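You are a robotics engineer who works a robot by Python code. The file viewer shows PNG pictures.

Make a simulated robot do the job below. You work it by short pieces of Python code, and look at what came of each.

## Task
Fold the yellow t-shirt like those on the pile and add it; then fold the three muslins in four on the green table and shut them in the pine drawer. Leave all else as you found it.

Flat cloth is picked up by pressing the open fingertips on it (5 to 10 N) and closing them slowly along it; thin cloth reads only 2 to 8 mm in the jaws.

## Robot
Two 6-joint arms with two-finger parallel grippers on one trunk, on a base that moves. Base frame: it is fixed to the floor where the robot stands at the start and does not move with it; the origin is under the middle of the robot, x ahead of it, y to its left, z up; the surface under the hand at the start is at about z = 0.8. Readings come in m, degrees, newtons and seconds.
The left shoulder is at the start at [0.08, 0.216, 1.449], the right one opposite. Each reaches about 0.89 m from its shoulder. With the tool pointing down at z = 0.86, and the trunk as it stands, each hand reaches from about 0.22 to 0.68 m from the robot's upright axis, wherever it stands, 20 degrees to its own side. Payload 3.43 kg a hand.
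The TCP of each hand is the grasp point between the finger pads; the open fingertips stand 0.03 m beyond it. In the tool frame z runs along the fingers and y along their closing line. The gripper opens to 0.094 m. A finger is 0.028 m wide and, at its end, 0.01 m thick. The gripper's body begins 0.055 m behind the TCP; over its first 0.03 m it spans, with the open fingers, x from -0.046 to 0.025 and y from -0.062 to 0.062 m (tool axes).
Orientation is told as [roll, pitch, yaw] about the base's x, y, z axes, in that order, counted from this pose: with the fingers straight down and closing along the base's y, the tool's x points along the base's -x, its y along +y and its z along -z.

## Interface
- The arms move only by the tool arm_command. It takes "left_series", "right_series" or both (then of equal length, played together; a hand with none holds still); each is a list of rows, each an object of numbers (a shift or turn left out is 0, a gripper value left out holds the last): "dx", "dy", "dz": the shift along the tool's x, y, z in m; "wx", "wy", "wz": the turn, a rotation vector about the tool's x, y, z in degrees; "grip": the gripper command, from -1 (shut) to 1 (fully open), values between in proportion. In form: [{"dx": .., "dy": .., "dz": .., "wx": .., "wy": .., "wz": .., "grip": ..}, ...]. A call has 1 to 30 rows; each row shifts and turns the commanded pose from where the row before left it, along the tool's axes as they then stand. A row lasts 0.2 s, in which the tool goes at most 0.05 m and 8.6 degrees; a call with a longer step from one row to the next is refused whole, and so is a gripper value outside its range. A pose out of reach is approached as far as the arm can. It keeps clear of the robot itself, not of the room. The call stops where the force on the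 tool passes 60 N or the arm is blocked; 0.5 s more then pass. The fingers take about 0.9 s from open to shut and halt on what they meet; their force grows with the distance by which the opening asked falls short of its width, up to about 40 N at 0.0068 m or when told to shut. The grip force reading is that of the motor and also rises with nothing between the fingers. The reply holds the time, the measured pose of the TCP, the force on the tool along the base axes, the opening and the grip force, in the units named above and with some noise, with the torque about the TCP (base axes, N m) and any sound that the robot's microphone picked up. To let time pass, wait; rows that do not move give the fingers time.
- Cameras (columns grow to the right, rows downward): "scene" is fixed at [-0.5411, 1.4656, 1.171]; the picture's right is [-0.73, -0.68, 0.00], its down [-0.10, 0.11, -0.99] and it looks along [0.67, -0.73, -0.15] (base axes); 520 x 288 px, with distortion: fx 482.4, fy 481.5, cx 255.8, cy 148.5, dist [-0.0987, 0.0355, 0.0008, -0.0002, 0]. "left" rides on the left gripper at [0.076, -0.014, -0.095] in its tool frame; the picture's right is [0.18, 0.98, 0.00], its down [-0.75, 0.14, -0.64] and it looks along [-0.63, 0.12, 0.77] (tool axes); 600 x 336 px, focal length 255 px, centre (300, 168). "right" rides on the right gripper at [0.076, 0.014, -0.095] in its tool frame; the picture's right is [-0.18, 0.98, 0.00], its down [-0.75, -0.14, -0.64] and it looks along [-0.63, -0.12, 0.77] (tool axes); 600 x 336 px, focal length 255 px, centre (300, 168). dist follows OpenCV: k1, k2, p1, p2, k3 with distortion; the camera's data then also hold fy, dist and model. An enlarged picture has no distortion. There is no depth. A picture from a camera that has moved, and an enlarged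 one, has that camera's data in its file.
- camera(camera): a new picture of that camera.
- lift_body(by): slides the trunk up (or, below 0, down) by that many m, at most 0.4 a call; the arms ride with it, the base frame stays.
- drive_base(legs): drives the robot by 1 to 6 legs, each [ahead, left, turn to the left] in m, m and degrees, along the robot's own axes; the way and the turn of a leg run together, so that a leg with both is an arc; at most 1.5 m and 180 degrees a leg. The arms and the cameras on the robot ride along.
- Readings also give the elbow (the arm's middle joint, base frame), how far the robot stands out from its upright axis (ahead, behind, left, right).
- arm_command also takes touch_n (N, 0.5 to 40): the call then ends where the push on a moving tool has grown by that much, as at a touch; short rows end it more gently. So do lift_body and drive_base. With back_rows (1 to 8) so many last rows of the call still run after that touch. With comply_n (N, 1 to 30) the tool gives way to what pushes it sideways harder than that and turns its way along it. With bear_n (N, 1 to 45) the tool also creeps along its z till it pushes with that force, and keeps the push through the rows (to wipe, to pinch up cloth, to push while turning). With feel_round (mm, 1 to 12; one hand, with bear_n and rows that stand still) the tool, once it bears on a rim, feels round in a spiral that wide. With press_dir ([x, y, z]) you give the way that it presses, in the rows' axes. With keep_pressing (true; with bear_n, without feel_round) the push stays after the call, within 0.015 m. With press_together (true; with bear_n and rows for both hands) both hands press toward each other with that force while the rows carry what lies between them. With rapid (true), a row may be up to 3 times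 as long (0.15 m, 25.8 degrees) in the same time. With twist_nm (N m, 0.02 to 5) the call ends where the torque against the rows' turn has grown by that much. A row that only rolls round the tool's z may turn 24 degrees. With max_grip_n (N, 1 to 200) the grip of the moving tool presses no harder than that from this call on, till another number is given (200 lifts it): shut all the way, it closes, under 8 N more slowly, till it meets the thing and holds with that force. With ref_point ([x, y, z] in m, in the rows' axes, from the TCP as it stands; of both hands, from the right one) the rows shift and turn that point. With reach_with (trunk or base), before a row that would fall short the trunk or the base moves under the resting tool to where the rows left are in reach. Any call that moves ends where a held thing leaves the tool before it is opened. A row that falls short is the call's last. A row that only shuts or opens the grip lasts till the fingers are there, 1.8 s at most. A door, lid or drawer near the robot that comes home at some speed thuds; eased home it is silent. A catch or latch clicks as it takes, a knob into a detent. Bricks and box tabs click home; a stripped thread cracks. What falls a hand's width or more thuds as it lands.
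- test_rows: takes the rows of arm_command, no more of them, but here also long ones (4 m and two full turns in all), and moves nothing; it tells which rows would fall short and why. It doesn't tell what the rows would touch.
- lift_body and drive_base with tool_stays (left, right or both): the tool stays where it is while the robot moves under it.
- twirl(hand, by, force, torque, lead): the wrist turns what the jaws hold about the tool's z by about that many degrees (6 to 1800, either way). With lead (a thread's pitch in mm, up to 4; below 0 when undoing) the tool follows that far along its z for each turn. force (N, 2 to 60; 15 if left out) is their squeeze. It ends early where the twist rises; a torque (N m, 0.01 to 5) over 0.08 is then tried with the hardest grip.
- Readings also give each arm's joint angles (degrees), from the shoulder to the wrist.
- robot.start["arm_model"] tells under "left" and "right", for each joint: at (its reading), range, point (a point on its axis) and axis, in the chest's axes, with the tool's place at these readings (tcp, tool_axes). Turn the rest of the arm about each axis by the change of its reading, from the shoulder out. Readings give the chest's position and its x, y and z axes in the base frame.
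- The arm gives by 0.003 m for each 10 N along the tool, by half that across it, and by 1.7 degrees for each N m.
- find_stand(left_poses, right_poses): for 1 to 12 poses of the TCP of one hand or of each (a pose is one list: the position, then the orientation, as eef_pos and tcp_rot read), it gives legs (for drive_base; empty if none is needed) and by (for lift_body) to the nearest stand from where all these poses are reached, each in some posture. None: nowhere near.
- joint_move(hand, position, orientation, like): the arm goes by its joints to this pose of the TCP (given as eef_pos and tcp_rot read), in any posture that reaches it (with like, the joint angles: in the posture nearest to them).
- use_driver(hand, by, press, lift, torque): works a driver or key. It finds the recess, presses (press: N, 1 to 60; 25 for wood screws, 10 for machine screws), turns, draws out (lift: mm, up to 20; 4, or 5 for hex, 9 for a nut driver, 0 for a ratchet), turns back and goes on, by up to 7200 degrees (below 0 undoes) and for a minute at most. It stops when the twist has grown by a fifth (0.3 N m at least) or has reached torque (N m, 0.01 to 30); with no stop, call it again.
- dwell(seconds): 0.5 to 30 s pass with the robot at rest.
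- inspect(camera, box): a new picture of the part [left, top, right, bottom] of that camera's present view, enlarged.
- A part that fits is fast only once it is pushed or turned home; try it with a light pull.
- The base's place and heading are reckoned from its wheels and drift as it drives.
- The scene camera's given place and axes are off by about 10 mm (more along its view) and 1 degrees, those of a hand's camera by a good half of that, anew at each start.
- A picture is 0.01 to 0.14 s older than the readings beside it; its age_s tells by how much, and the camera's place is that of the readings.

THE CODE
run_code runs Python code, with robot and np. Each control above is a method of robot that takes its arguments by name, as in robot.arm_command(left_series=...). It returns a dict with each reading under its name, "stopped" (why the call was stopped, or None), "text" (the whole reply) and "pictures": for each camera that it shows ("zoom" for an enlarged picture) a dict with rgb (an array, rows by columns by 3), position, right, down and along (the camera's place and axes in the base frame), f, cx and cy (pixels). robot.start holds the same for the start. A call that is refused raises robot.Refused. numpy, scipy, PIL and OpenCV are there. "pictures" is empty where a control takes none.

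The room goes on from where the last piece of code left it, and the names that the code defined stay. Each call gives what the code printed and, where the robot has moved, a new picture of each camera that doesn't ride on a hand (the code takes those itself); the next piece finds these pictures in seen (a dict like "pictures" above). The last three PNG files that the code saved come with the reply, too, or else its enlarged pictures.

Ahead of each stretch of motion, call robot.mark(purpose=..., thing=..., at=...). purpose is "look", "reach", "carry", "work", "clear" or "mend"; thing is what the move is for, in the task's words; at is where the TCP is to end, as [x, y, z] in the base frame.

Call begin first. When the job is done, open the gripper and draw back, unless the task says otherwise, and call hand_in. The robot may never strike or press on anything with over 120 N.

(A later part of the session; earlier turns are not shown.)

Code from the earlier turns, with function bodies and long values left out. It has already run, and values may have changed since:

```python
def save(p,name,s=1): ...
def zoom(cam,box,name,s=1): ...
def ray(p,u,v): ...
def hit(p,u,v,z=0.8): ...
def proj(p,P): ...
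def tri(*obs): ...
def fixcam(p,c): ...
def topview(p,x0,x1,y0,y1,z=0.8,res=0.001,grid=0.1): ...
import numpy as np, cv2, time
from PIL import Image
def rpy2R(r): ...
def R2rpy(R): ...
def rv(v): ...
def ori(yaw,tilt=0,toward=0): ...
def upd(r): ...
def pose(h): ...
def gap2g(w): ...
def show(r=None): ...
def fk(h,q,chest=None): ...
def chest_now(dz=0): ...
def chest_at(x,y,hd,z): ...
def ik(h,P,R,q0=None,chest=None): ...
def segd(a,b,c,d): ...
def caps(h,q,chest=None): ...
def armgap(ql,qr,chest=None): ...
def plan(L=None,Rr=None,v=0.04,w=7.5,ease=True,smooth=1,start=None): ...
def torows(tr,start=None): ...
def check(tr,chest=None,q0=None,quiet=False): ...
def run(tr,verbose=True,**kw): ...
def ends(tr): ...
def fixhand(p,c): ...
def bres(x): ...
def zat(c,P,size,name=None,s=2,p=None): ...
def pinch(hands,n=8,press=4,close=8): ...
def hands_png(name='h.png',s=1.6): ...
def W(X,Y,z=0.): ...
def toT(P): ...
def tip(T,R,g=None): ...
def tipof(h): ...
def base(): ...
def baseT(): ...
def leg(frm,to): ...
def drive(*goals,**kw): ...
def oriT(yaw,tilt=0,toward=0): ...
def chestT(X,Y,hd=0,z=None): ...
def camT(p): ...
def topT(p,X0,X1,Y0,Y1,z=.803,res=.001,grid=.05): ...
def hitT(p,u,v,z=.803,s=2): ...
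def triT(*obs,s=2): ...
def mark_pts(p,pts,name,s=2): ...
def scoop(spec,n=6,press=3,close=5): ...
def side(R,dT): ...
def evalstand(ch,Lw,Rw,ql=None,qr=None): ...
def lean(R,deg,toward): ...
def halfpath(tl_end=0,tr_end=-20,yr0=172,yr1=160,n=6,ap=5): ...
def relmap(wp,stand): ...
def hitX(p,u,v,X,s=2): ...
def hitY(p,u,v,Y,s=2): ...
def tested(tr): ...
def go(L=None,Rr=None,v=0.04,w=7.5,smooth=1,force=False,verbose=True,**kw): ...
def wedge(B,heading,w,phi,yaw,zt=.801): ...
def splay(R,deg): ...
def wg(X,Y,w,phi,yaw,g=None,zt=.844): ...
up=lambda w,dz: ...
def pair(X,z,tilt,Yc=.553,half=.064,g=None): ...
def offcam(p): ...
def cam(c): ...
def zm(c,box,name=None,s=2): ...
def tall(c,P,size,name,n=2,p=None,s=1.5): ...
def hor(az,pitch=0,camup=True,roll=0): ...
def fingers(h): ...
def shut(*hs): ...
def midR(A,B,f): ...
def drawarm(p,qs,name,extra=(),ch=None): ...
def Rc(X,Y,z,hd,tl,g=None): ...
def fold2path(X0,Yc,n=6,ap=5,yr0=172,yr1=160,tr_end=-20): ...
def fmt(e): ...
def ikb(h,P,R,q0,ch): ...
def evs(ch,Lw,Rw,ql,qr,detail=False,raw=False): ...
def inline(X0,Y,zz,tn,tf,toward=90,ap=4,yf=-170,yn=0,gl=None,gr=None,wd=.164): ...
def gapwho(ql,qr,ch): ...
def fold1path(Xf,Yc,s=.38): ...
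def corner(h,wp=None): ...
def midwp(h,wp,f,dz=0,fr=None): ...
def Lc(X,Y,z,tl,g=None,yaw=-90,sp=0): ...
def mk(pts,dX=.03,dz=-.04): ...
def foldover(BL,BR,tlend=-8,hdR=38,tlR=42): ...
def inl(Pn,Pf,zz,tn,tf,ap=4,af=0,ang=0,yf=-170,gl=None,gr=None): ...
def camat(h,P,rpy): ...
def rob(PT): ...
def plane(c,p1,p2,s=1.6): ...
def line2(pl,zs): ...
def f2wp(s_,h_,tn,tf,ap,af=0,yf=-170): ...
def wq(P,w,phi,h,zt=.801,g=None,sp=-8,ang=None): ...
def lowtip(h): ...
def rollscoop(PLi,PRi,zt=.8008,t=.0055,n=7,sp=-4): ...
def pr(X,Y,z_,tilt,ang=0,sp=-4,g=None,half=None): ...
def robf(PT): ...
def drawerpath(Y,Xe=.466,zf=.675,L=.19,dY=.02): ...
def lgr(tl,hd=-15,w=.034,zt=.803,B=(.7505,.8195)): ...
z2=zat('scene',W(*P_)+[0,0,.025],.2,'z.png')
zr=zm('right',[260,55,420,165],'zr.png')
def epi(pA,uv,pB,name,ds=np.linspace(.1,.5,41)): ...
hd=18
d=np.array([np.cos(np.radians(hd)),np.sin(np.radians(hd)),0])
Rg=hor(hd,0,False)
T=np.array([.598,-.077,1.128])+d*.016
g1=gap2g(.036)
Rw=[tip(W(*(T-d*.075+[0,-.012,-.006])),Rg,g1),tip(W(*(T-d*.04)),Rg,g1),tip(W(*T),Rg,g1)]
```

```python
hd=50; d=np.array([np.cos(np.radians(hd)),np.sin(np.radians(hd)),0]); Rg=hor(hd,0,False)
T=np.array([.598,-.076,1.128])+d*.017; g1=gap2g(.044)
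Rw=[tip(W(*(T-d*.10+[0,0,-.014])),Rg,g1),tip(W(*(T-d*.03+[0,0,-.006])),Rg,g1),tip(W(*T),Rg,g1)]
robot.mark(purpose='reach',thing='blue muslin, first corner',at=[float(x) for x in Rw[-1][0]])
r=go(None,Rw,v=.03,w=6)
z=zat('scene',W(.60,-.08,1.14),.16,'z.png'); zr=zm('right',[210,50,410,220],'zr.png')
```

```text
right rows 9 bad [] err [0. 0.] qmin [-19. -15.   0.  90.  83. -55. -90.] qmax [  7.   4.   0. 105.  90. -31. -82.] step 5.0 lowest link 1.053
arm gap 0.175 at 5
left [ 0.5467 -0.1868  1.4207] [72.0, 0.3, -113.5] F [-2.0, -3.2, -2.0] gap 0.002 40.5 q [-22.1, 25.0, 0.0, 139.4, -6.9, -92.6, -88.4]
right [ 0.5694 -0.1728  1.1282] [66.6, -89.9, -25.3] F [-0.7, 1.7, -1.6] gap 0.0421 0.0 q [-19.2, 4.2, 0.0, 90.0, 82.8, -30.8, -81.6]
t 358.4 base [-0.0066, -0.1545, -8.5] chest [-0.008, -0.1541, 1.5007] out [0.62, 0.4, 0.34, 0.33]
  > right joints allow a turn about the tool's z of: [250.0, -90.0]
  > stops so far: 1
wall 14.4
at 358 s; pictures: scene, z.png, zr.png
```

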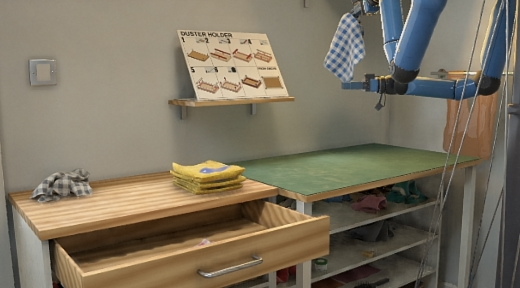

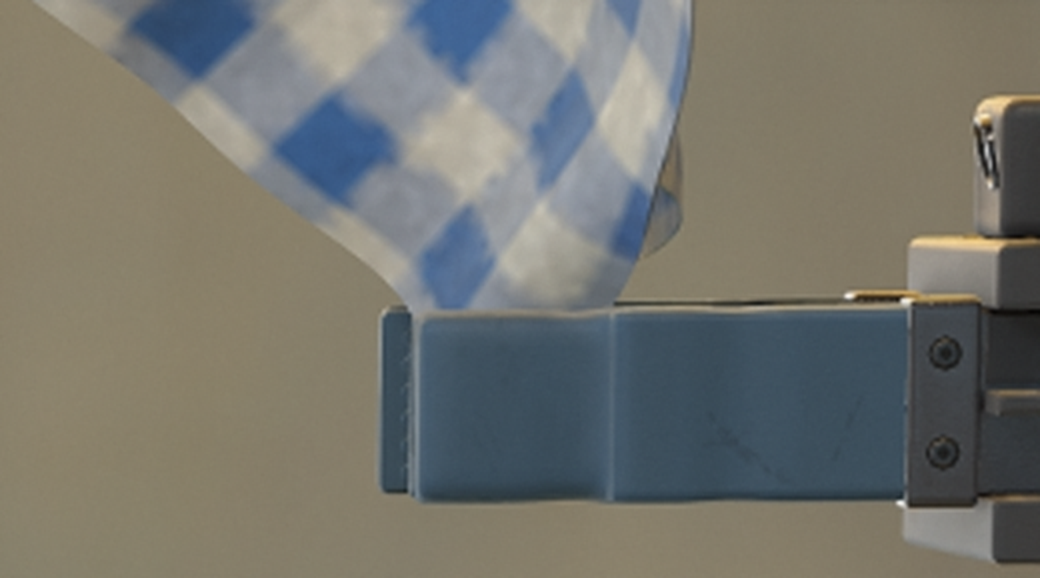

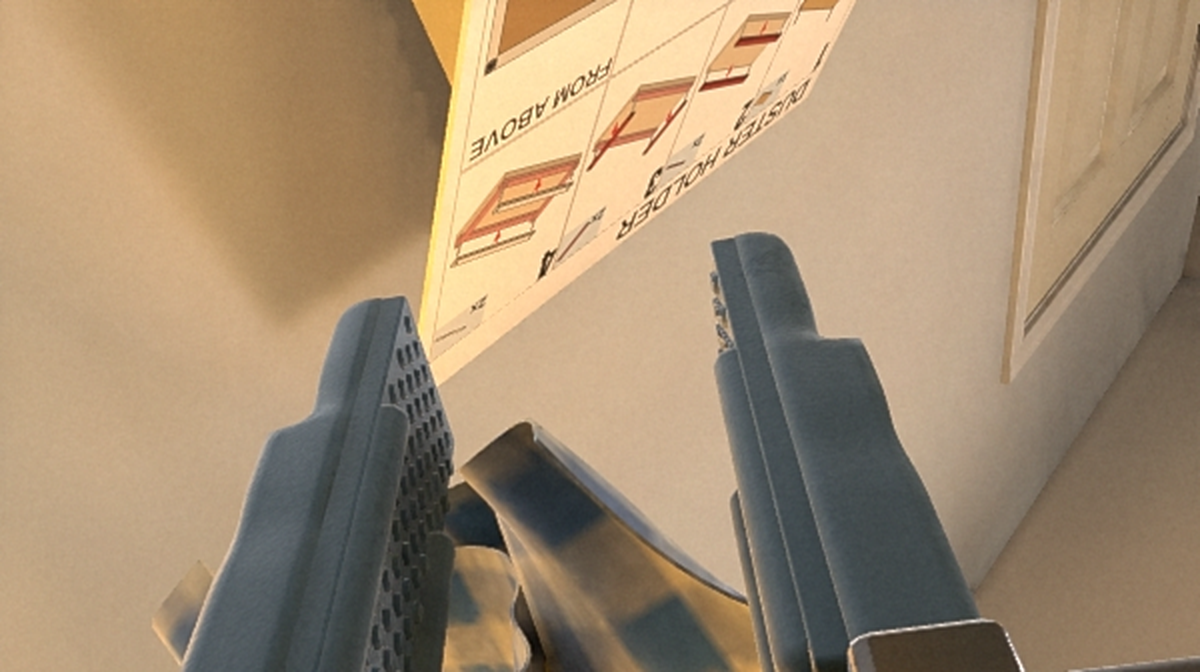

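```python
r=shut('right')
Rhi=tip(W(.61,-.17,1.43),oriT(180,70,90)); Lrd=tip(W(.56,.035,1.0),hor(-70,15,False),gap2g(.042))
RL=pose('left')[1]; RR=pose('right')[1]; g1=gap2g(.042)
Lw=[tip(W(.585,-.02,1.39),midR(RL,Lrd[1],.15),-1),tip(W(.575,.01,1.33),midR(RL,Lrd[1],.35),-1),tip(W(.57,.03,1.27),midR(RL,Lrd[1],.5),g1),tip(W(.565,.045,1.13),midR(RL,Lrd[1],.8),g1),Lrd]
Rw=[tip(W(.615,-.14,1.20),midR(RR,Rhi[1],.25)),tip(W(.615,-.175,1.32),midR(RR,Rhi[1],.55)),tip(W(.612,-.175,1.385),midR(RR,Rhi[1],.8)),tip(W(.61,-.17,1.425),midR(RR,Rhi[1],.97)),Rhi]
tr=plan(Lw,Rw,.035,7.5); ok,Q=check(tr); print(tested(tr))
print(np.round([np.linalg.norm(l[0]+.03*l[1][:,2]-r_[0]-.013*r_[1][:,2]) for l,r_ in zip(tr['left'],tr['right'])],3),[round(x[2],1) for x in tr['left']])
drawarm(cam('scene'),Q,'d.png',[W(.59,-.19,z_) for z_ in (1.42,1.05,.91)]+[W(.59,-.13,1.05)])
zr=zm('right',[210,50,410,220],'zr.png')
```

```text
left [ 0.547  -0.1866  1.4206] [72.0, 0.3, -113.5] F [-2.0, -3.2, -2.0] gap 0.002 40.1 q [-22.1, 25.0, 0.0, 139.4, -6.9, -92.6, -88.4]
right [ 0.5702 -0.1729  1.128 ] [50.1, -89.9, -8.9] F [-0.4, 1.7, -1.6] gap 0.0047 39.9 q [-19.2, 4.3, 0.0, 89.9, 82.8, -30.8, -81.6]
t 359.6 base [-0.0065, -0.1545, -8.5] chest [-0.0077, -0.1539, 1.5007] out [0.6, 0.4, 0.34, 0.33]
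  > right joints allow a turn about the tool's z of: [250.0, -90.0]
  > stops so far: 1
left rows 21 bad [] err [0. 0.] qmin [ -17.    8.    0.   64.    0.  -99. -102.] qmax [ 25.  24.   0. 143.  74. -92. -77.] step 9.0 lowest link 0.994
right rows 21 bad [] err [0. 0.] qmin [ -14.    5.    0.   92.   79. -107. -130.] qmax [  5.  47.   0. 100.  83. -39. -86.] step 8.0 lowest link 1.088
arm gap 0.161 at 6
every row is in reach
[0.258 0.24  0.23  0.221 0.207 0.196 0.195 0.202 0.211 0.224 0.241 0.262 0.287 0.316 0.348 0.379 0.408 0.435 0.463 0.484 0.491] [-1.0, -1.0, -1.0, -1.0, -1.0, -1.0, -1.0, -0.9, -0.8, -0.5, -0.3, -0.1, -0.1, -0.1, -0.1, -0.1, -0.1, -0.1, -0.1, -0.1, -0.1]
at 361 s; pictures: scene, d.png, zr.png
```

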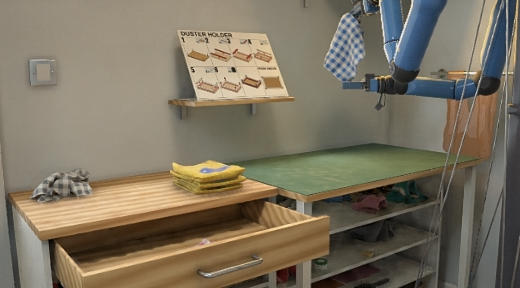

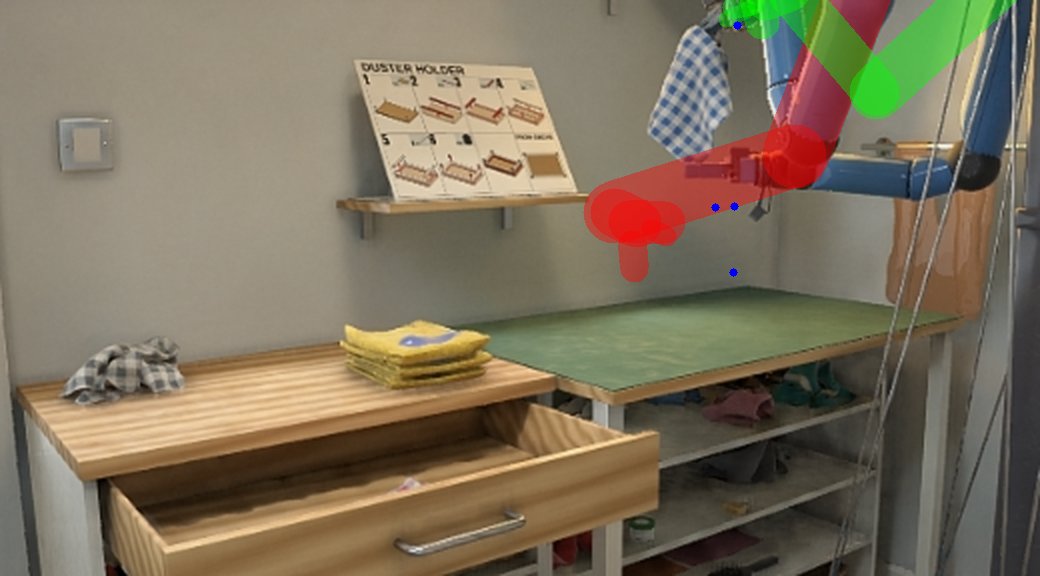

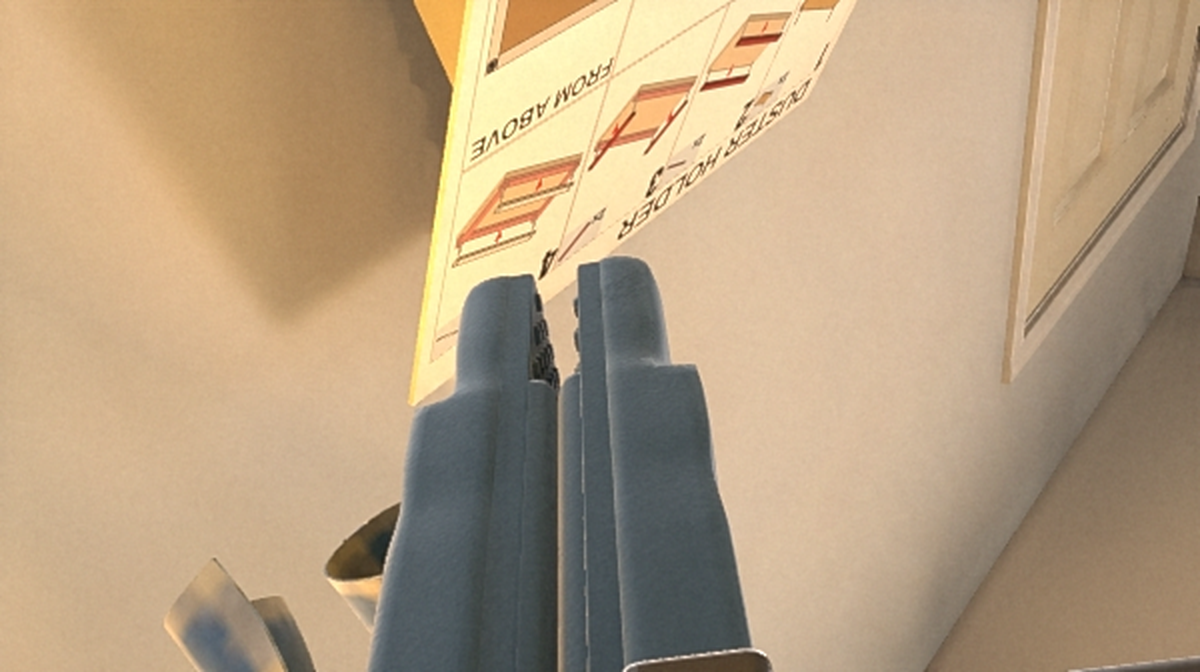

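```python
Rhi=tip(W(.61,-.17,1.39),oriT(180,70,90)); Lrd=tip(W(.56,.035,.995),hor(-70,20,False),g1)
Lw=[tip(W(.585,-.02,1.39),midR(RL,Lrd[1],.15),-1),tip(W(.575,.01,1.33),midR(RL,Lrd[1],.35),-1),tip(W(.57,.03,1.27),midR(RL,Lrd[1],.5),g1),tip(W(.565,.045,1.13),midR(RL,Lrd[1],.8),g1),Lrd]
Rw=[tip(W(.615,-.14,1.20),midR(RR,Rhi[1],.25)),tip(W(.615,-.175,1.32),midR(RR,Rhi[1],.55)),tip(W(.612,-.175,1.37),midR(RR,Rhi[1],.8)),tip(W(.61,-.17,1.388),midR(RR,Rhi[1],.97)),Rhi]
robot.mark(purpose='work',thing='blue muslin',at=[float(x) for x in Rhi[0]])
r=go(Lw,Rw,v=.035,w=7.5)
time.sleep(1)
a,b=hands_png()
z=tall('scene',W(.59,-.18,1.05),.34,'t.png')
zl=zm('left',[140,0,400,230],'zl.png')
```

```text
left rows 21 bad [] err [0. 0.] qmin [ -17.    9.    0.   68.   -0. -100.  -99.] qmax [ 25.  24.   0. 143.  70. -92. -77.] step 9.0 lowest link 1.001
right rows 21 bad [] err [0. 0.] qmin [ -14.    5.    0.   92.   78. -106. -134.] qmax [  5.  43.   0. 100.  83. -39. -86.] step 8.0 lowest link 1.088
arm gap 0.161 at 6
left [ 0.553  -0.0223  1.0054] [0.1, -70.3, -78.6] F [-1.0, -3.7, 0.5] gap 0.0429 0.0 q [24.7, 13.3, 0.0, 68.5, 69.8, -91.6, -99.3]
right [ 0.5725 -0.2883  1.4006] [-69.9, 0.1, 171.2] F [-0.8, 1.9, -1.7] gap 0.0047 40.4 q [2.6, 42.8, 0.0, 95.2, 77.9, -106.3, -134.2]
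t 366.7 base [-0.0066, -0.1545, -8.5] chest [-0.0078, -0.154, 1.5007] out [0.7, 0.4, 0.45, 0.33]
  > left joints allow a turn about the tool's z of: [70.0, -270.0]
  > right joints allow a turn about the tool's z of: [300.0, -30.0]
  > stops so far: 1
wall 41.9
at 371 s; pictures: scene, h.png, t.png, zl.png
```

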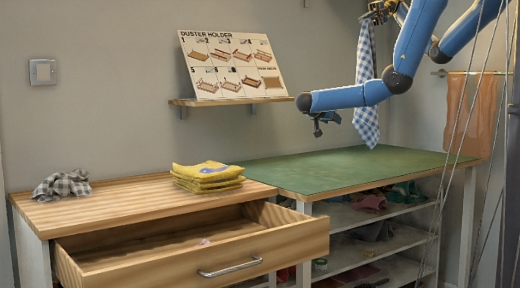

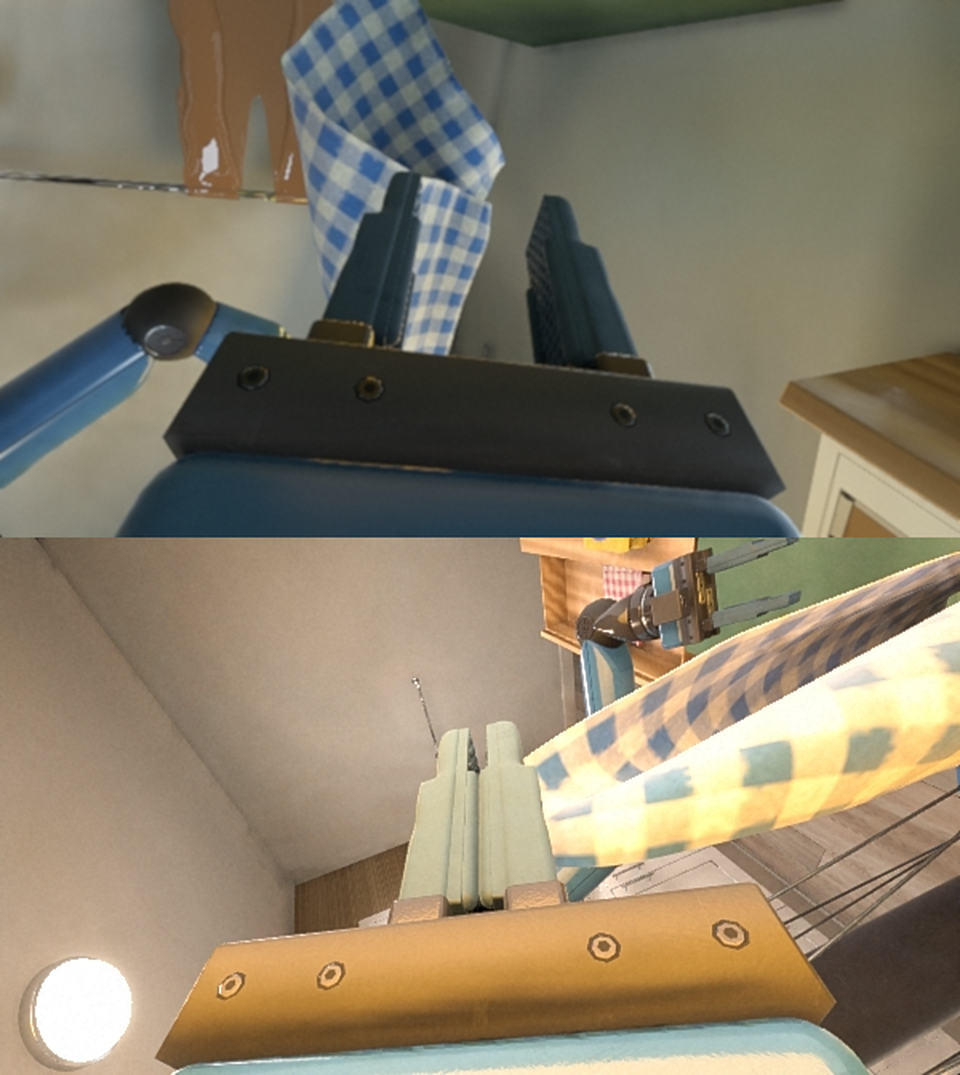

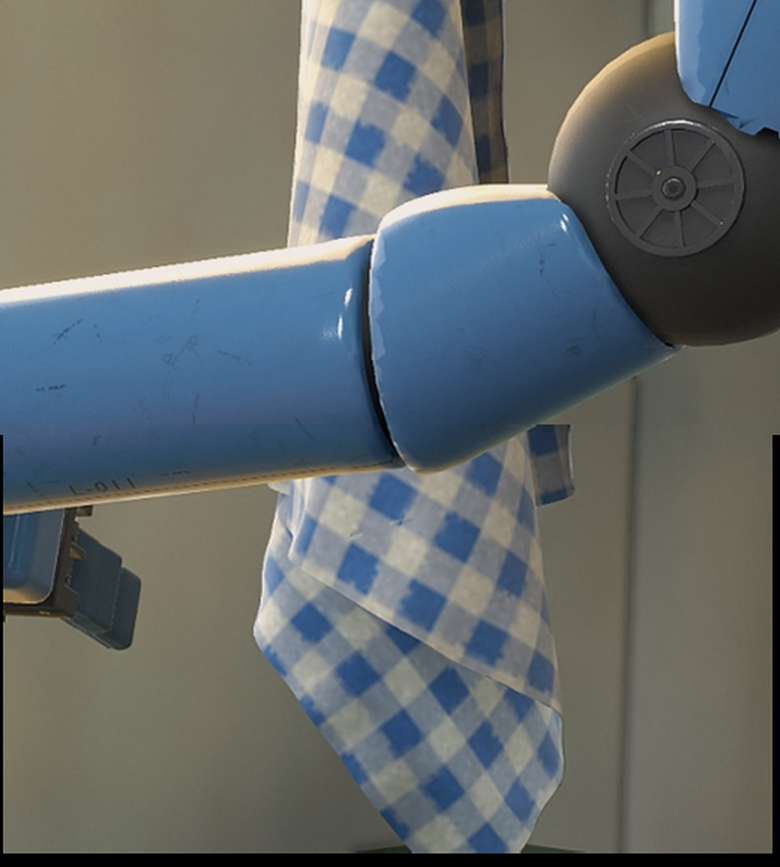

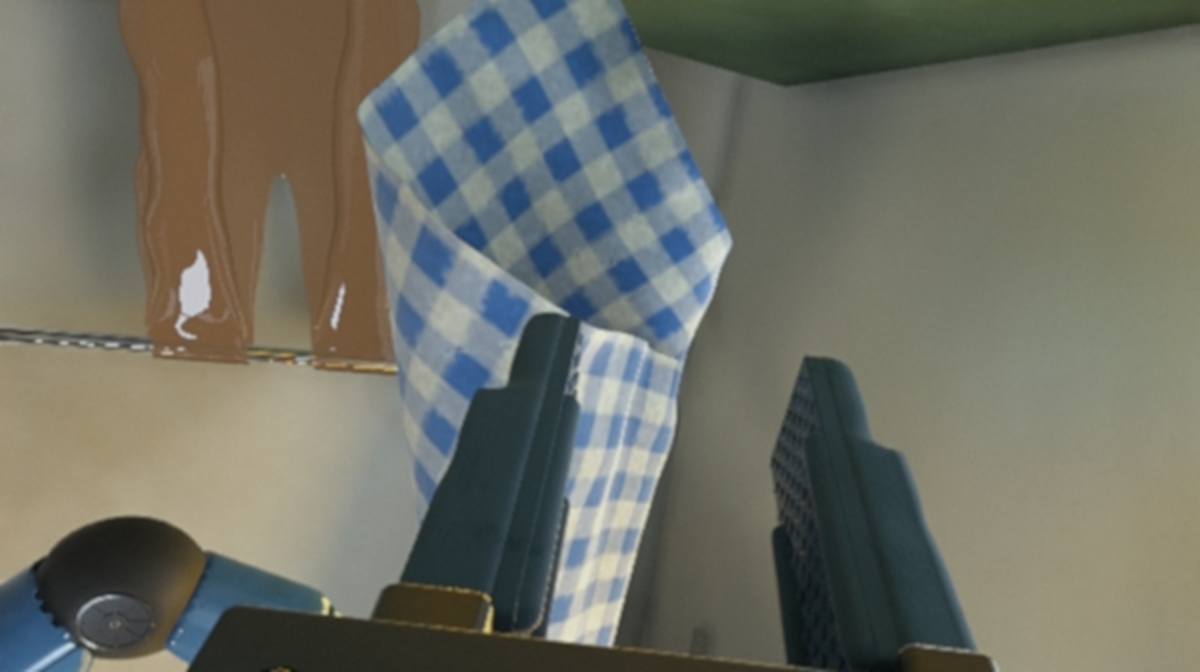

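```python
time.sleep(1)
zl=zm('left',[250,85,340,165],'zl.png')
z2=zat('scene',W(*hitX(z,285*2/1.5,510*2/1.5,.64)),.16,'z.png')
z3=zat('scene',W(*hitX(z,560*2/1.5,500*2/1.5,.55)),.16,'z3.png')
```

```text
at 376 s; pictures: zl.png, z.png, z3.png
```

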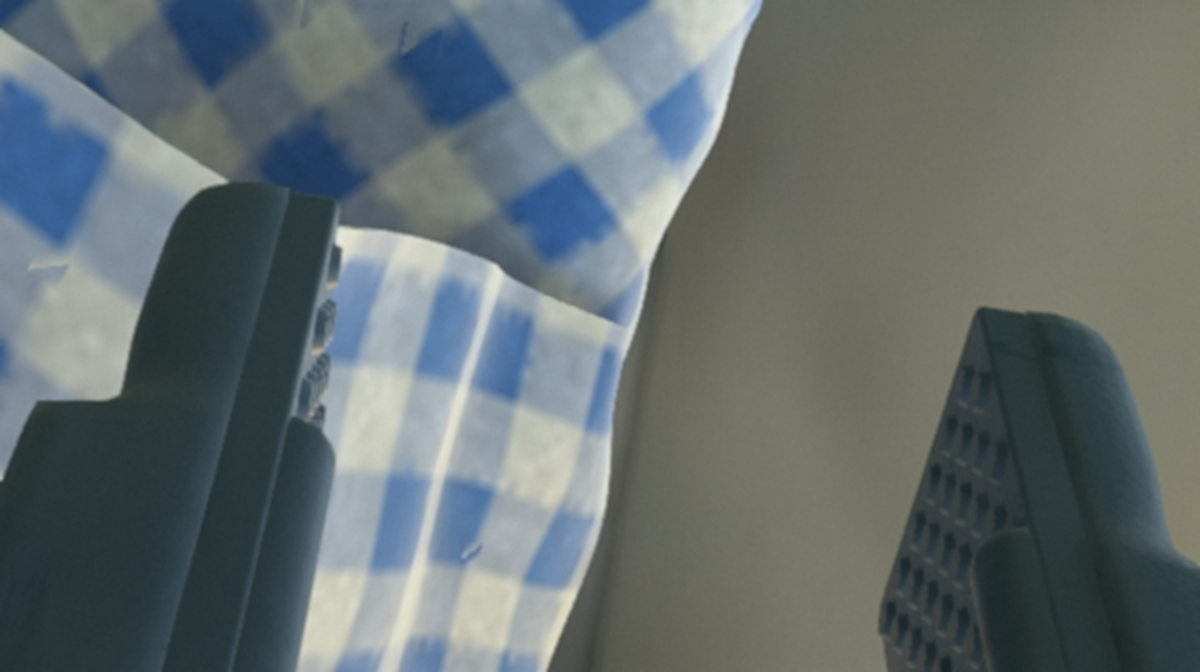

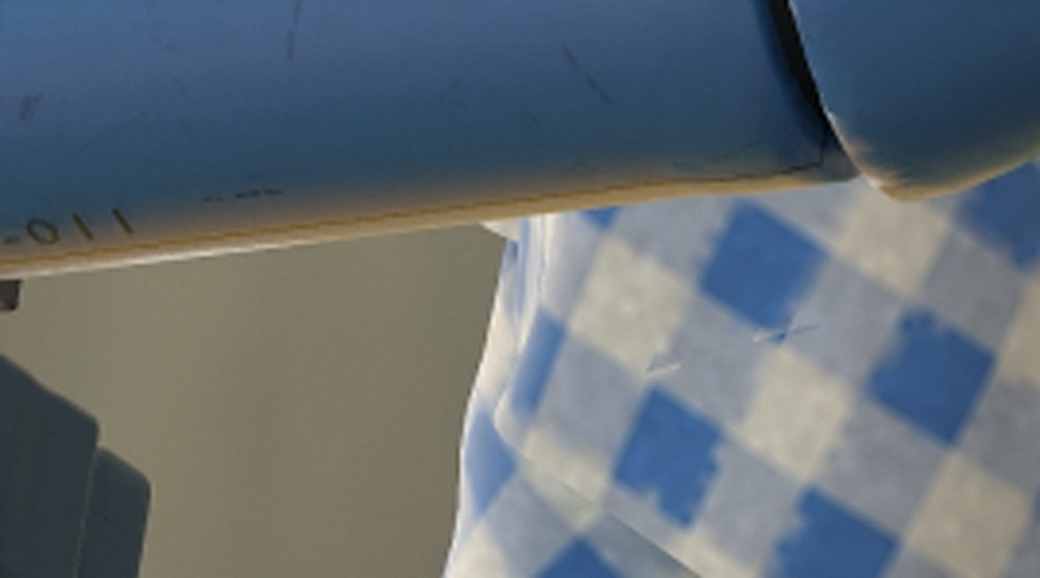

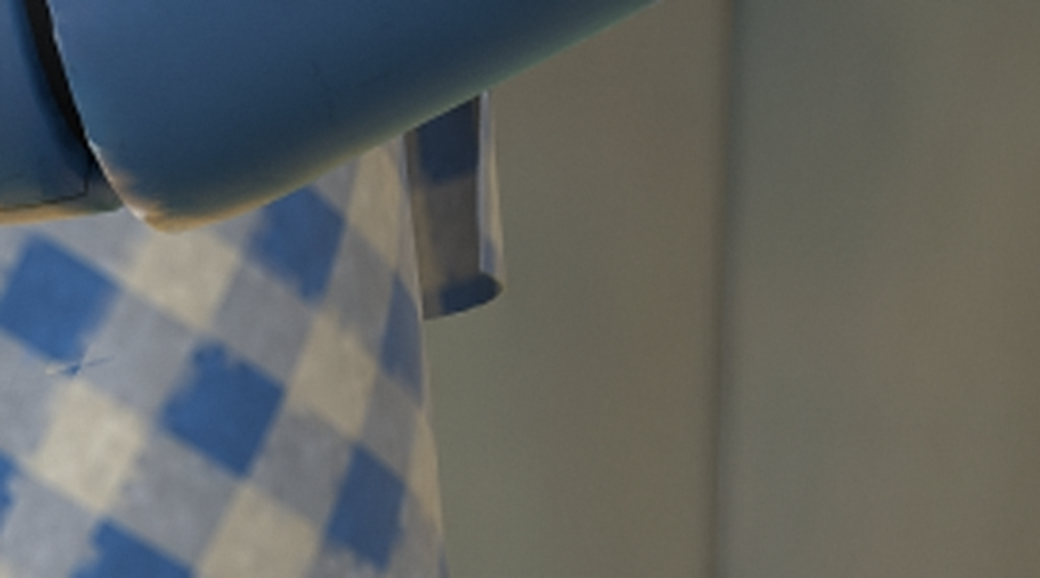

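```python
print('B',triT((zl,622,325),(z2,482,224)))
print('hem',triT((zl,498,265),(z2,520,240)),triT((zl,498,265),(z2,535,300)),triT((zl,420,235),(z2,520,350)),triT((zl,350,228),(z2,497,410)))
print('mark',triT((zl,48,268),(z2,662,368)))
zl2=zm('left',[140,0,400,230],'zl2.png')
print('far flute',triT((zl2,730,243),(z,255*2/1.5,632*2/1.5)),'near flute',triT((zl2,360,112),(z,563*2/1.5,775*2/1.5)),triT((zl2,368,145),(z,560*2/1.5,712*2/1.5)))
for uv in [(622,325),(498,265),(400,232),(560,215),(450,70),(680,110)]: print(uv,[hitT(zl,*uv,zz).round(3) for zz in (1.025,1.01,.995,.98)])
print('sq',triT((zl,685,115),(z2,487,455)))
print('D ray',[hitX(z3,480,272,X).round(3) for X in (.52,.55,.58)])
```

```text
B (array([ 0.6557, -0.1778,  1.0275]), array([0.0014, 0.0014]))
hem (array([ 0.6272, -0.1602,  1.022 ]), array([0.005, 0.005])) (array([ 0.6227, -0.1551,  1.0171]), array([0.0005, 0.0005])) (array([ 0.5999, -0.1277,  1.0108]), array([0.002, 0.002])) (array([ 0.5798, -0.0996,  1.0055]), array([0.0009, 0.0009]))
mark (array([ 0.5412, -0.0923,  1.0137]), array([0.0016, 0.0016]))
far flute (array([ 0.6834, -0.2029,  0.9641]), array([0.0041, 0.0041])) near flute (array([ 0.5017, -0.1842,  0.9305]), array([0.0132, 0.0132])) (array([ 0.5057, -0.1868,  0.9486]), array([0.0065, 0.0065]))
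(622, 325) [array([ 0.648, -0.158,  1.025]), array([ 0.61 , -0.079,  1.01 ]), array([ 0.573, -0.001,  0.995]), array([0.536, 0.078, 0.98 ])]
(498, 265) [array([ 0.642, -0.206,  1.025]), array([ 0.607, -0.115,  1.01 ]), array([ 0.571, -0.025,  0.995]), array([0.535, 0.065, 0.98 ])]
(400, 232) [array([ 0.632, -0.232,  1.025]), array([ 0.598, -0.135,  1.01 ]), array([ 0.565, -0.039,  0.995]), array([0.532, 0.058, 0.98 ])]
(560, 215) [array([ 0.685, -0.281,  1.025]), array([ 0.639, -0.173,  1.01 ]), array([ 0.593, -0.064,  0.995]), array([0.547, 0.044, 0.98 ])]
(450, 70) [array([ 0.784, -0.643,  1.025]), array([ 0.714, -0.447,  1.01 ]), array([ 0.644, -0.252,  0.995]), array([ 0.574, -0.056,  0.98 ])]
(680, 110) [array([ 0.87 , -0.613,  1.025]), array([ 0.779, -0.425,  1.01 ]), array([ 0.689, -0.236,  0.995]), array([ 0.598, -0.048,  0.98 ])]
sq (array([ 0.6681, -0.1935,  0.9904]), array([0.0022, 0.0022]))
D ray [array([ 0.52, -0.19,  1.03]), array([ 0.55 , -0.227,  1.026]), array([ 0.58 , -0.264,  1.023])]
at 380 s; pictures: zl2.png
```

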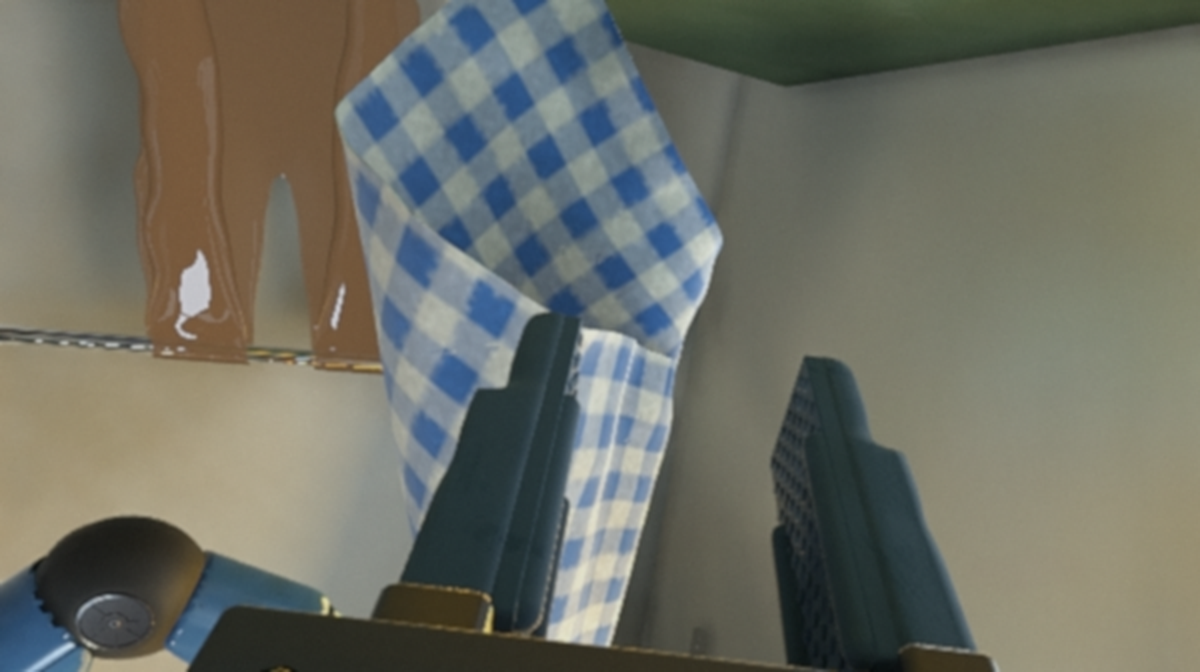

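```python
Rw=[tip(W(.61+.015*f,-.17-.02*f,1.39),oriT(180-90*f,70-8*f,90-90*f)) for f in (.25,.5,.75,1)]
robot.mark(purpose='work',thing='blue muslin',at=[float(x) for x in Rw[-1][0]])
r=go(None,Rw,v=.03,w=6.5)
time.sleep(2.5)
a,b=hands_png()
z=tall('scene',W(.59,-.15,1.02),.3,'t.png')
zl=zm('left',[140,0,400,230],'zl.png')
```

```text
right rows 15 bad [] err [0. 0.] qmin [ -29.   29.    0.  101.  -26. -103. -130.] qmax [  3.  40.   0. 132.  74. -96. -80.] step 9.0 lowest link 1.148
arm gap 0.268 at 14
left [ 0.5528 -0.0225  1.0049] [0.1, -70.2, -78.6] F [-1.0, -3.7, -0.1] gap 0.0429 0.1 q [24.7, 13.2, 0.0, 68.6, 69.7, -91.6, -99.3]
right [ 0.5626 -0.2783  1.4039] [-62.2, -0.1, 81.6] F [0.2, 0.8, -2.4] gap 0.0047 39.9 q [-28.8, 32.1, 0.0, 128.1, -25.5, -100.1, -80.4]
t 383.6 base [-0.0066, -0.1545, -8.5] chest [-0.0078, -0.154, 1.5007] out [0.62, 0.4, 0.45, 0.33]
  > right joints allow a turn about the tool's z of: [250.0, -90.0]
  > stops so far: 1
wall 22.6
at 389 s; pictures: scene, h.png, t.png, zl.png
```

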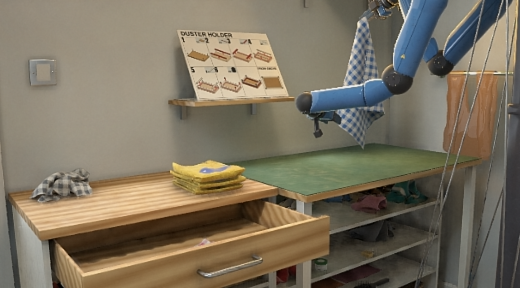

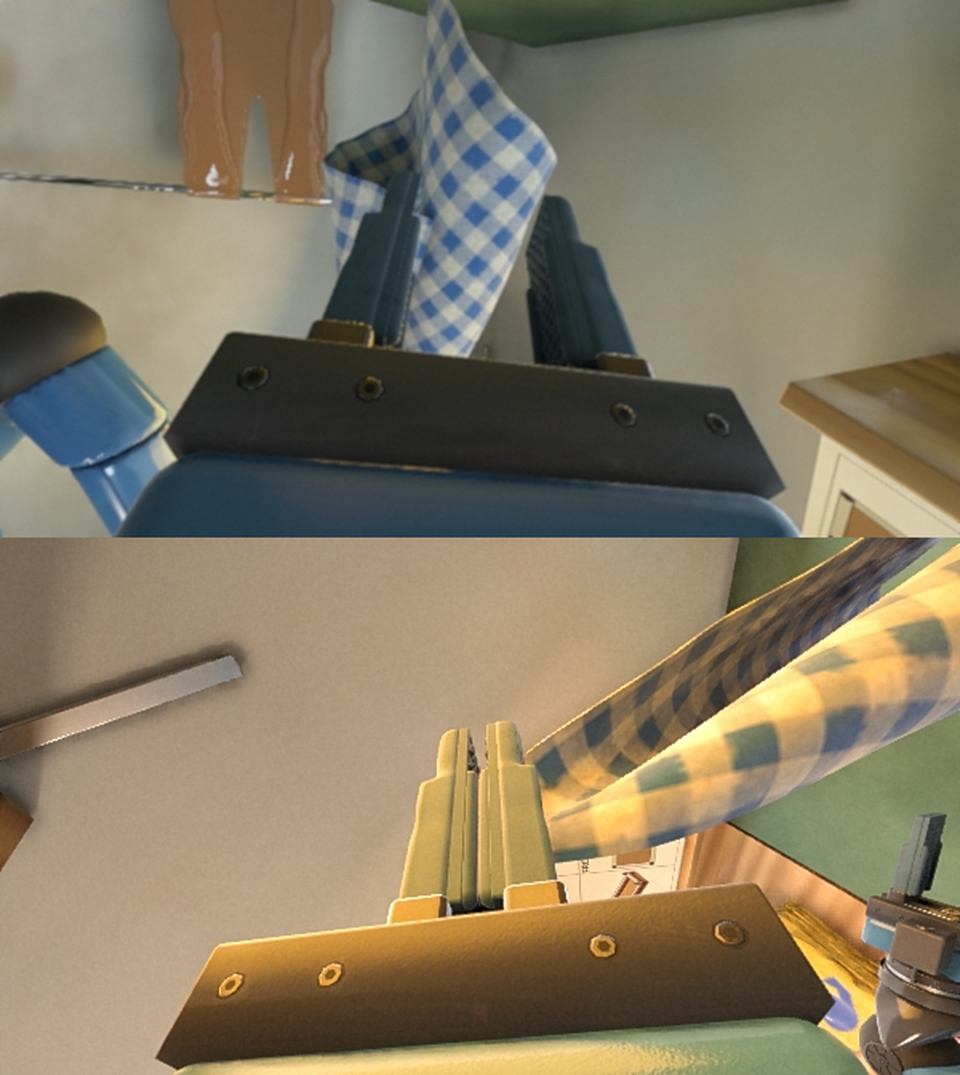

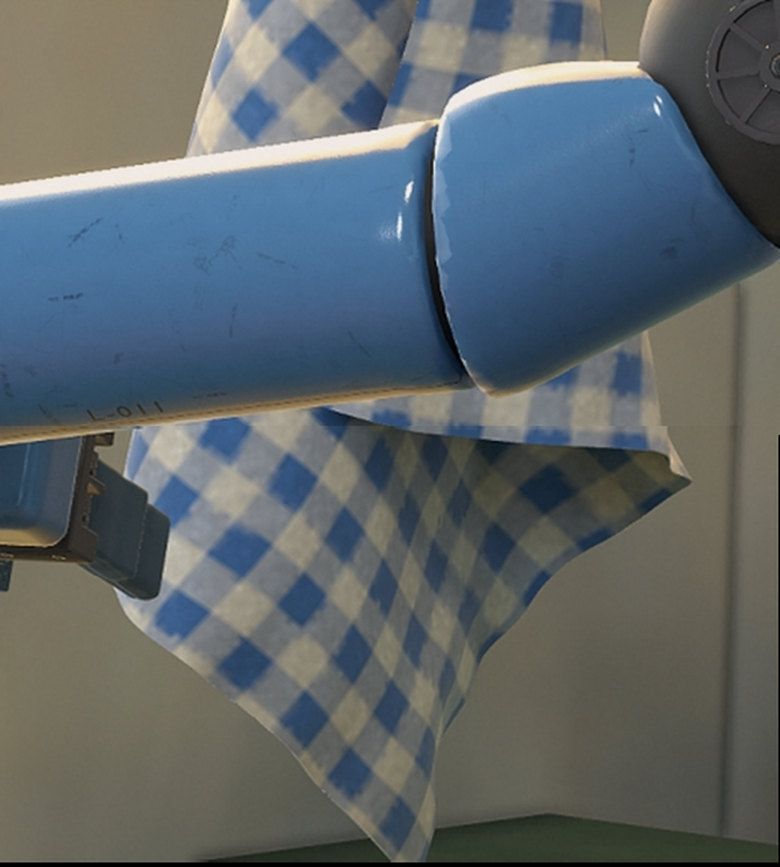

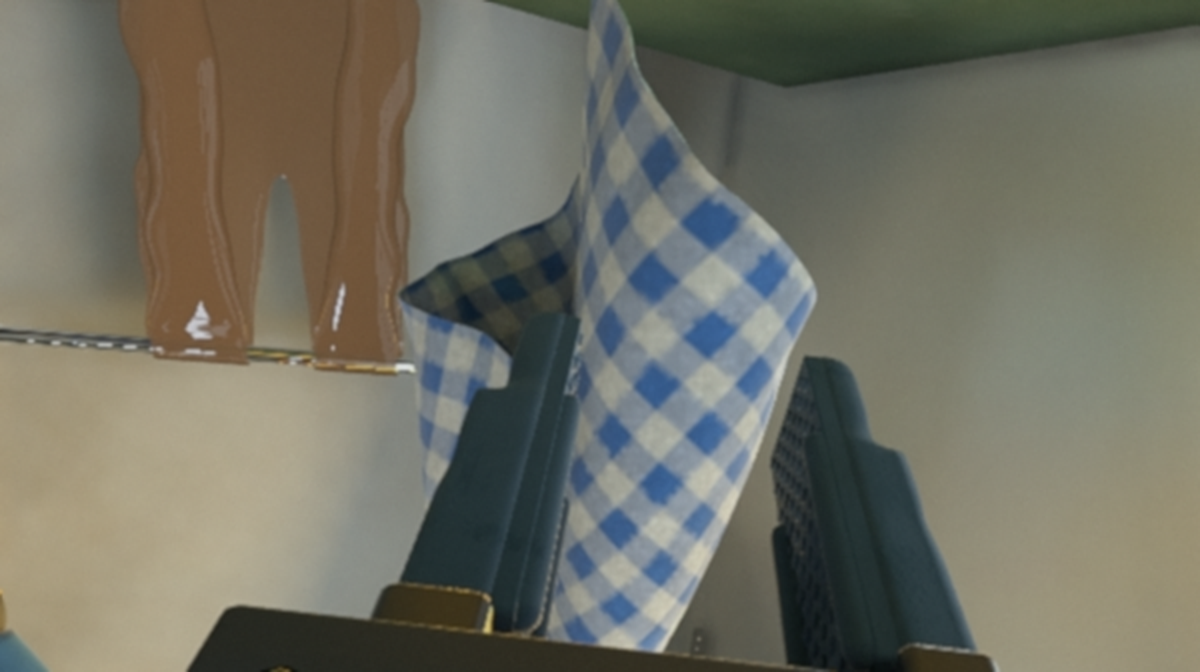

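```python
time.sleep(3)
for i in range(2):
    zl=zm('left',[190,70,340,175],f'zl{i}.png'); time.sleep(.4)
z2=zat('scene',W(.56,-.12,1.02),.24,'z.png')
```

```text
at 395 s; pictures: zl0.png, zl1.png, z.png
```

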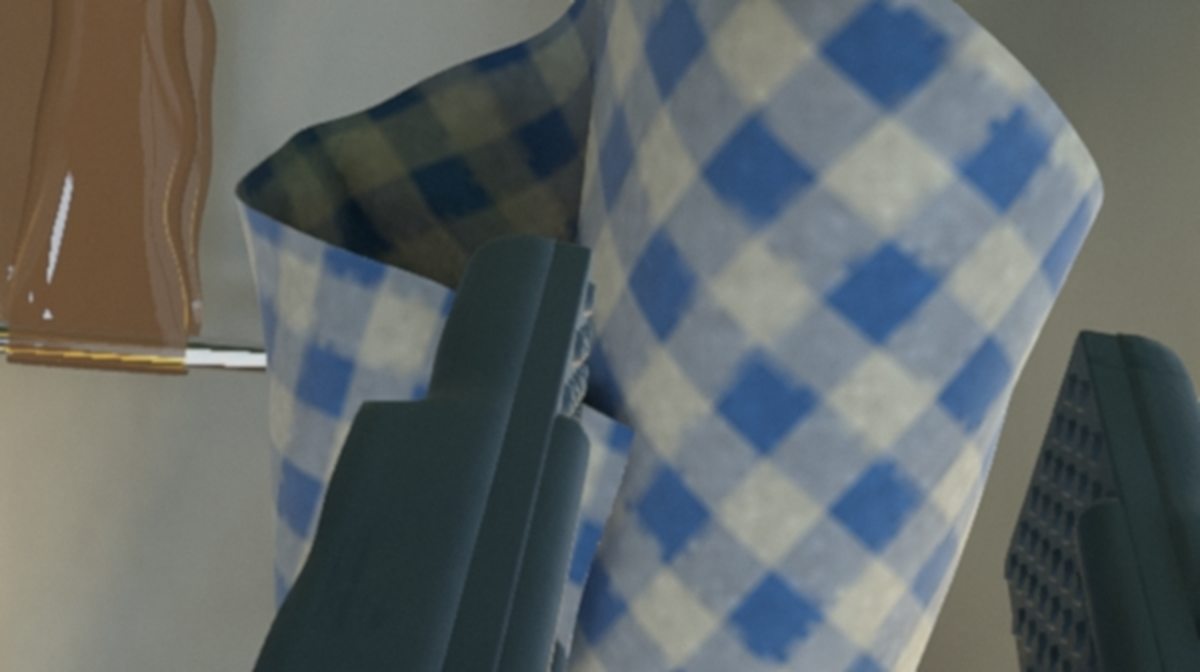

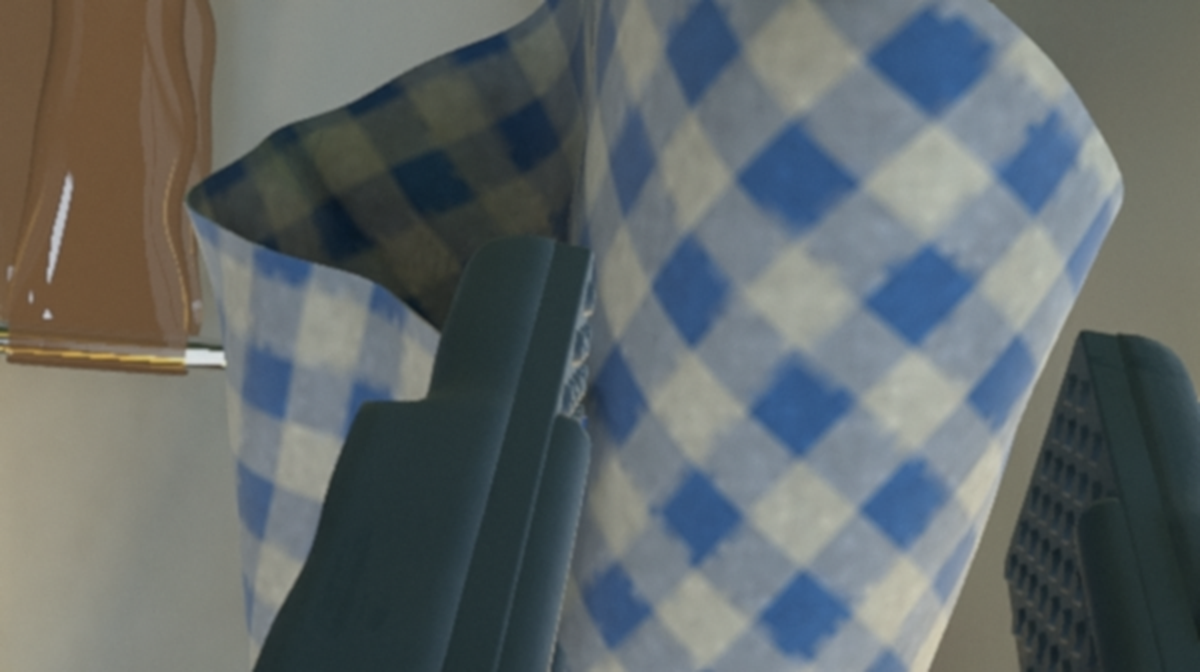

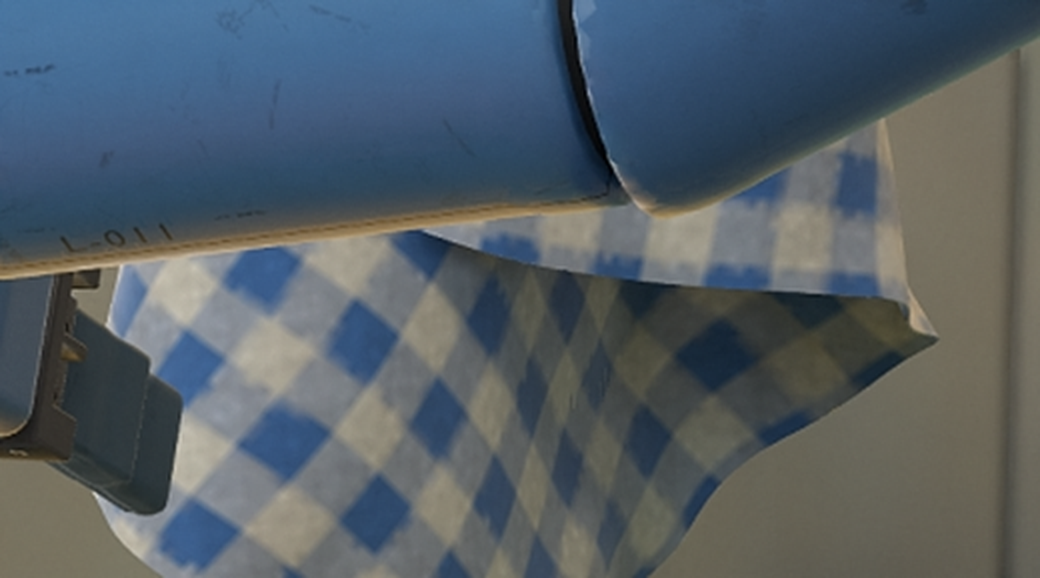

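```python
print('corner',triT((zl,600,425),(z2,385,215)))
print('hem',triT((zl,280,262),(z2,860,292)),triT((zl,280,262),(z2,740,288)),triT((zl,390,297),(z2,740,288)),triT((zl,390,297),(z2,630,283)))
print('flute',triT((zl,188,205),(z2,937,340)))
for s_ in [(350,340),(440,420),(290,440),(265,280),(490,320)]:
    for r_ in [(800,405),(690,290),(700,515),(615,395),(920,295),(795,175),(630,165),(920,510)]:
        X,e=triT((z2,)+s_,(zl,)+r_)
        if e.max()<.0035: print(s_,r_,X.round(3),e)
fr=[]
for i in range(8):
    q=zm('left',[200,90,320,160]); fr.append(np.asarray(q['rgb']).astype(np.uint8)[::2,::2])
Image.fromarray(np.vstack([np.hstack(fr[:4]),np.hstack(fr[4:])])).save('seq.png')
```

```text
corner (array([ 0.5854, -0.1019,  1.0347]), array([0.0035, 0.0035]))
hem (array([ 0.5389, -0.2104,  1.0216]), array([0.0061, 0.0061])) (array([ 0.5357, -0.1666,  1.0197]), array([0.0002, 0.0002])) (array([ 0.5589, -0.19  ,  1.0228]), array([0.0066, 0.0066])) (array([ 0.5538, -0.1487,  1.0209]), array([0.0004, 0.0004]))
flute (array([ 0.52  , -0.2159,  1.0116]), array([0.0068, 0.0068]))
(350, 340) (690, 290) [ 0.596 -0.1    1.007] [0.0009 0.0009]
(440, 420) (630, 165) [ 0.59  -0.124  0.988] [0.0006 0.0006]
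(290, 440) (795, 175) [ 0.609 -0.093  0.983] [0.0002 0.0002]
(265, 280) (800, 405) [ 0.615 -0.089  1.022] [0.0007 0.0007]
(265, 280) (920, 295) [ 0.673 -0.155  1.013] [0.0027 0.0027]
(490, 320) (795, 175) [ 0.674 -0.238  0.998] [0.0026 0.0026]
at 400 s; pictures: seq.png
```

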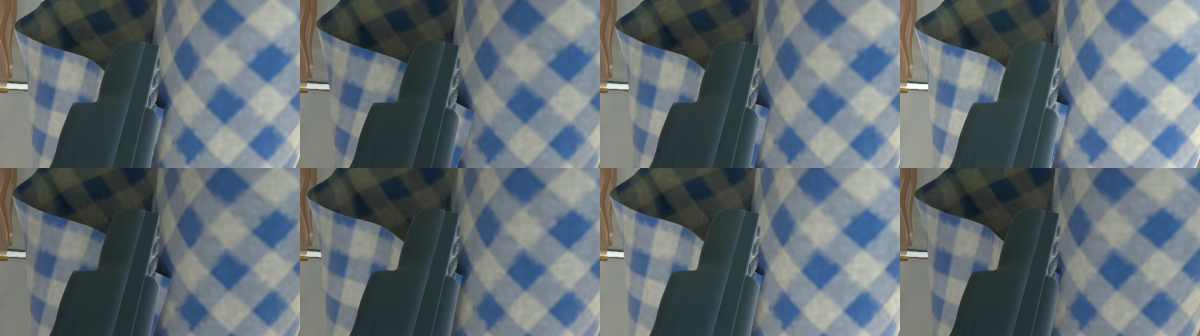

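```python
Rw=[tip(W(.615,-.19,1.335),oriT(90,58,0)),tip(W(.575,-.185,1.312),oriT(90,56,0)),tip(W(.535,-.18,1.30),oriT(90,55,0))]
robot.mark(purpose='work',thing='blue muslin',at=[float(x) for x in Rw[-1][0]])
r=go(None,Rw,v=.018,w=5)
time.sleep(2)
z=tall('scene',W(.53,-.13,.95),.3,'t.png')
zl=zm('left',[100,0,400,230],'zl.png')
```

```text
right rows 9 bad [] err [0. 0.] qmin [ -37.   17.    0.  128.  -31. -104.  -79.] qmax [-29.  30.   0. 138. -25. -99. -74.] step 2.0 lowest link 1.109
arm gap 0.23 at 8
left [ 0.5528 -0.0224  1.005 ] [0.1, -70.2, -78.7] F [-1.0, -3.8, 0.0] gap 0.0429 0.1 q [24.7, 13.2, 0.0, 68.6, 69.7, -91.6, -99.3]
right [ 0.477  -0.2553  1.3175] [-54.8, -0.1, 81.3] F [0.4, 0.8, -1.9] gap 0.0047 40.4 q [-37.2, 16.9, 0.0, 137.8, -30.7, -104.0, -74.3]
t 403.1 base [-0.0066, -0.1545, -8.5] chest [-0.0079, -0.1538, 1.5007] out [0.58, 0.4, 0.45, 0.33]
  > right joints allow a turn about the tool's z of: [240.0, -90.0]
  > stops so far: 1
wall 15.9
at 407 s; pictures: scene, t.png, zl.png
```

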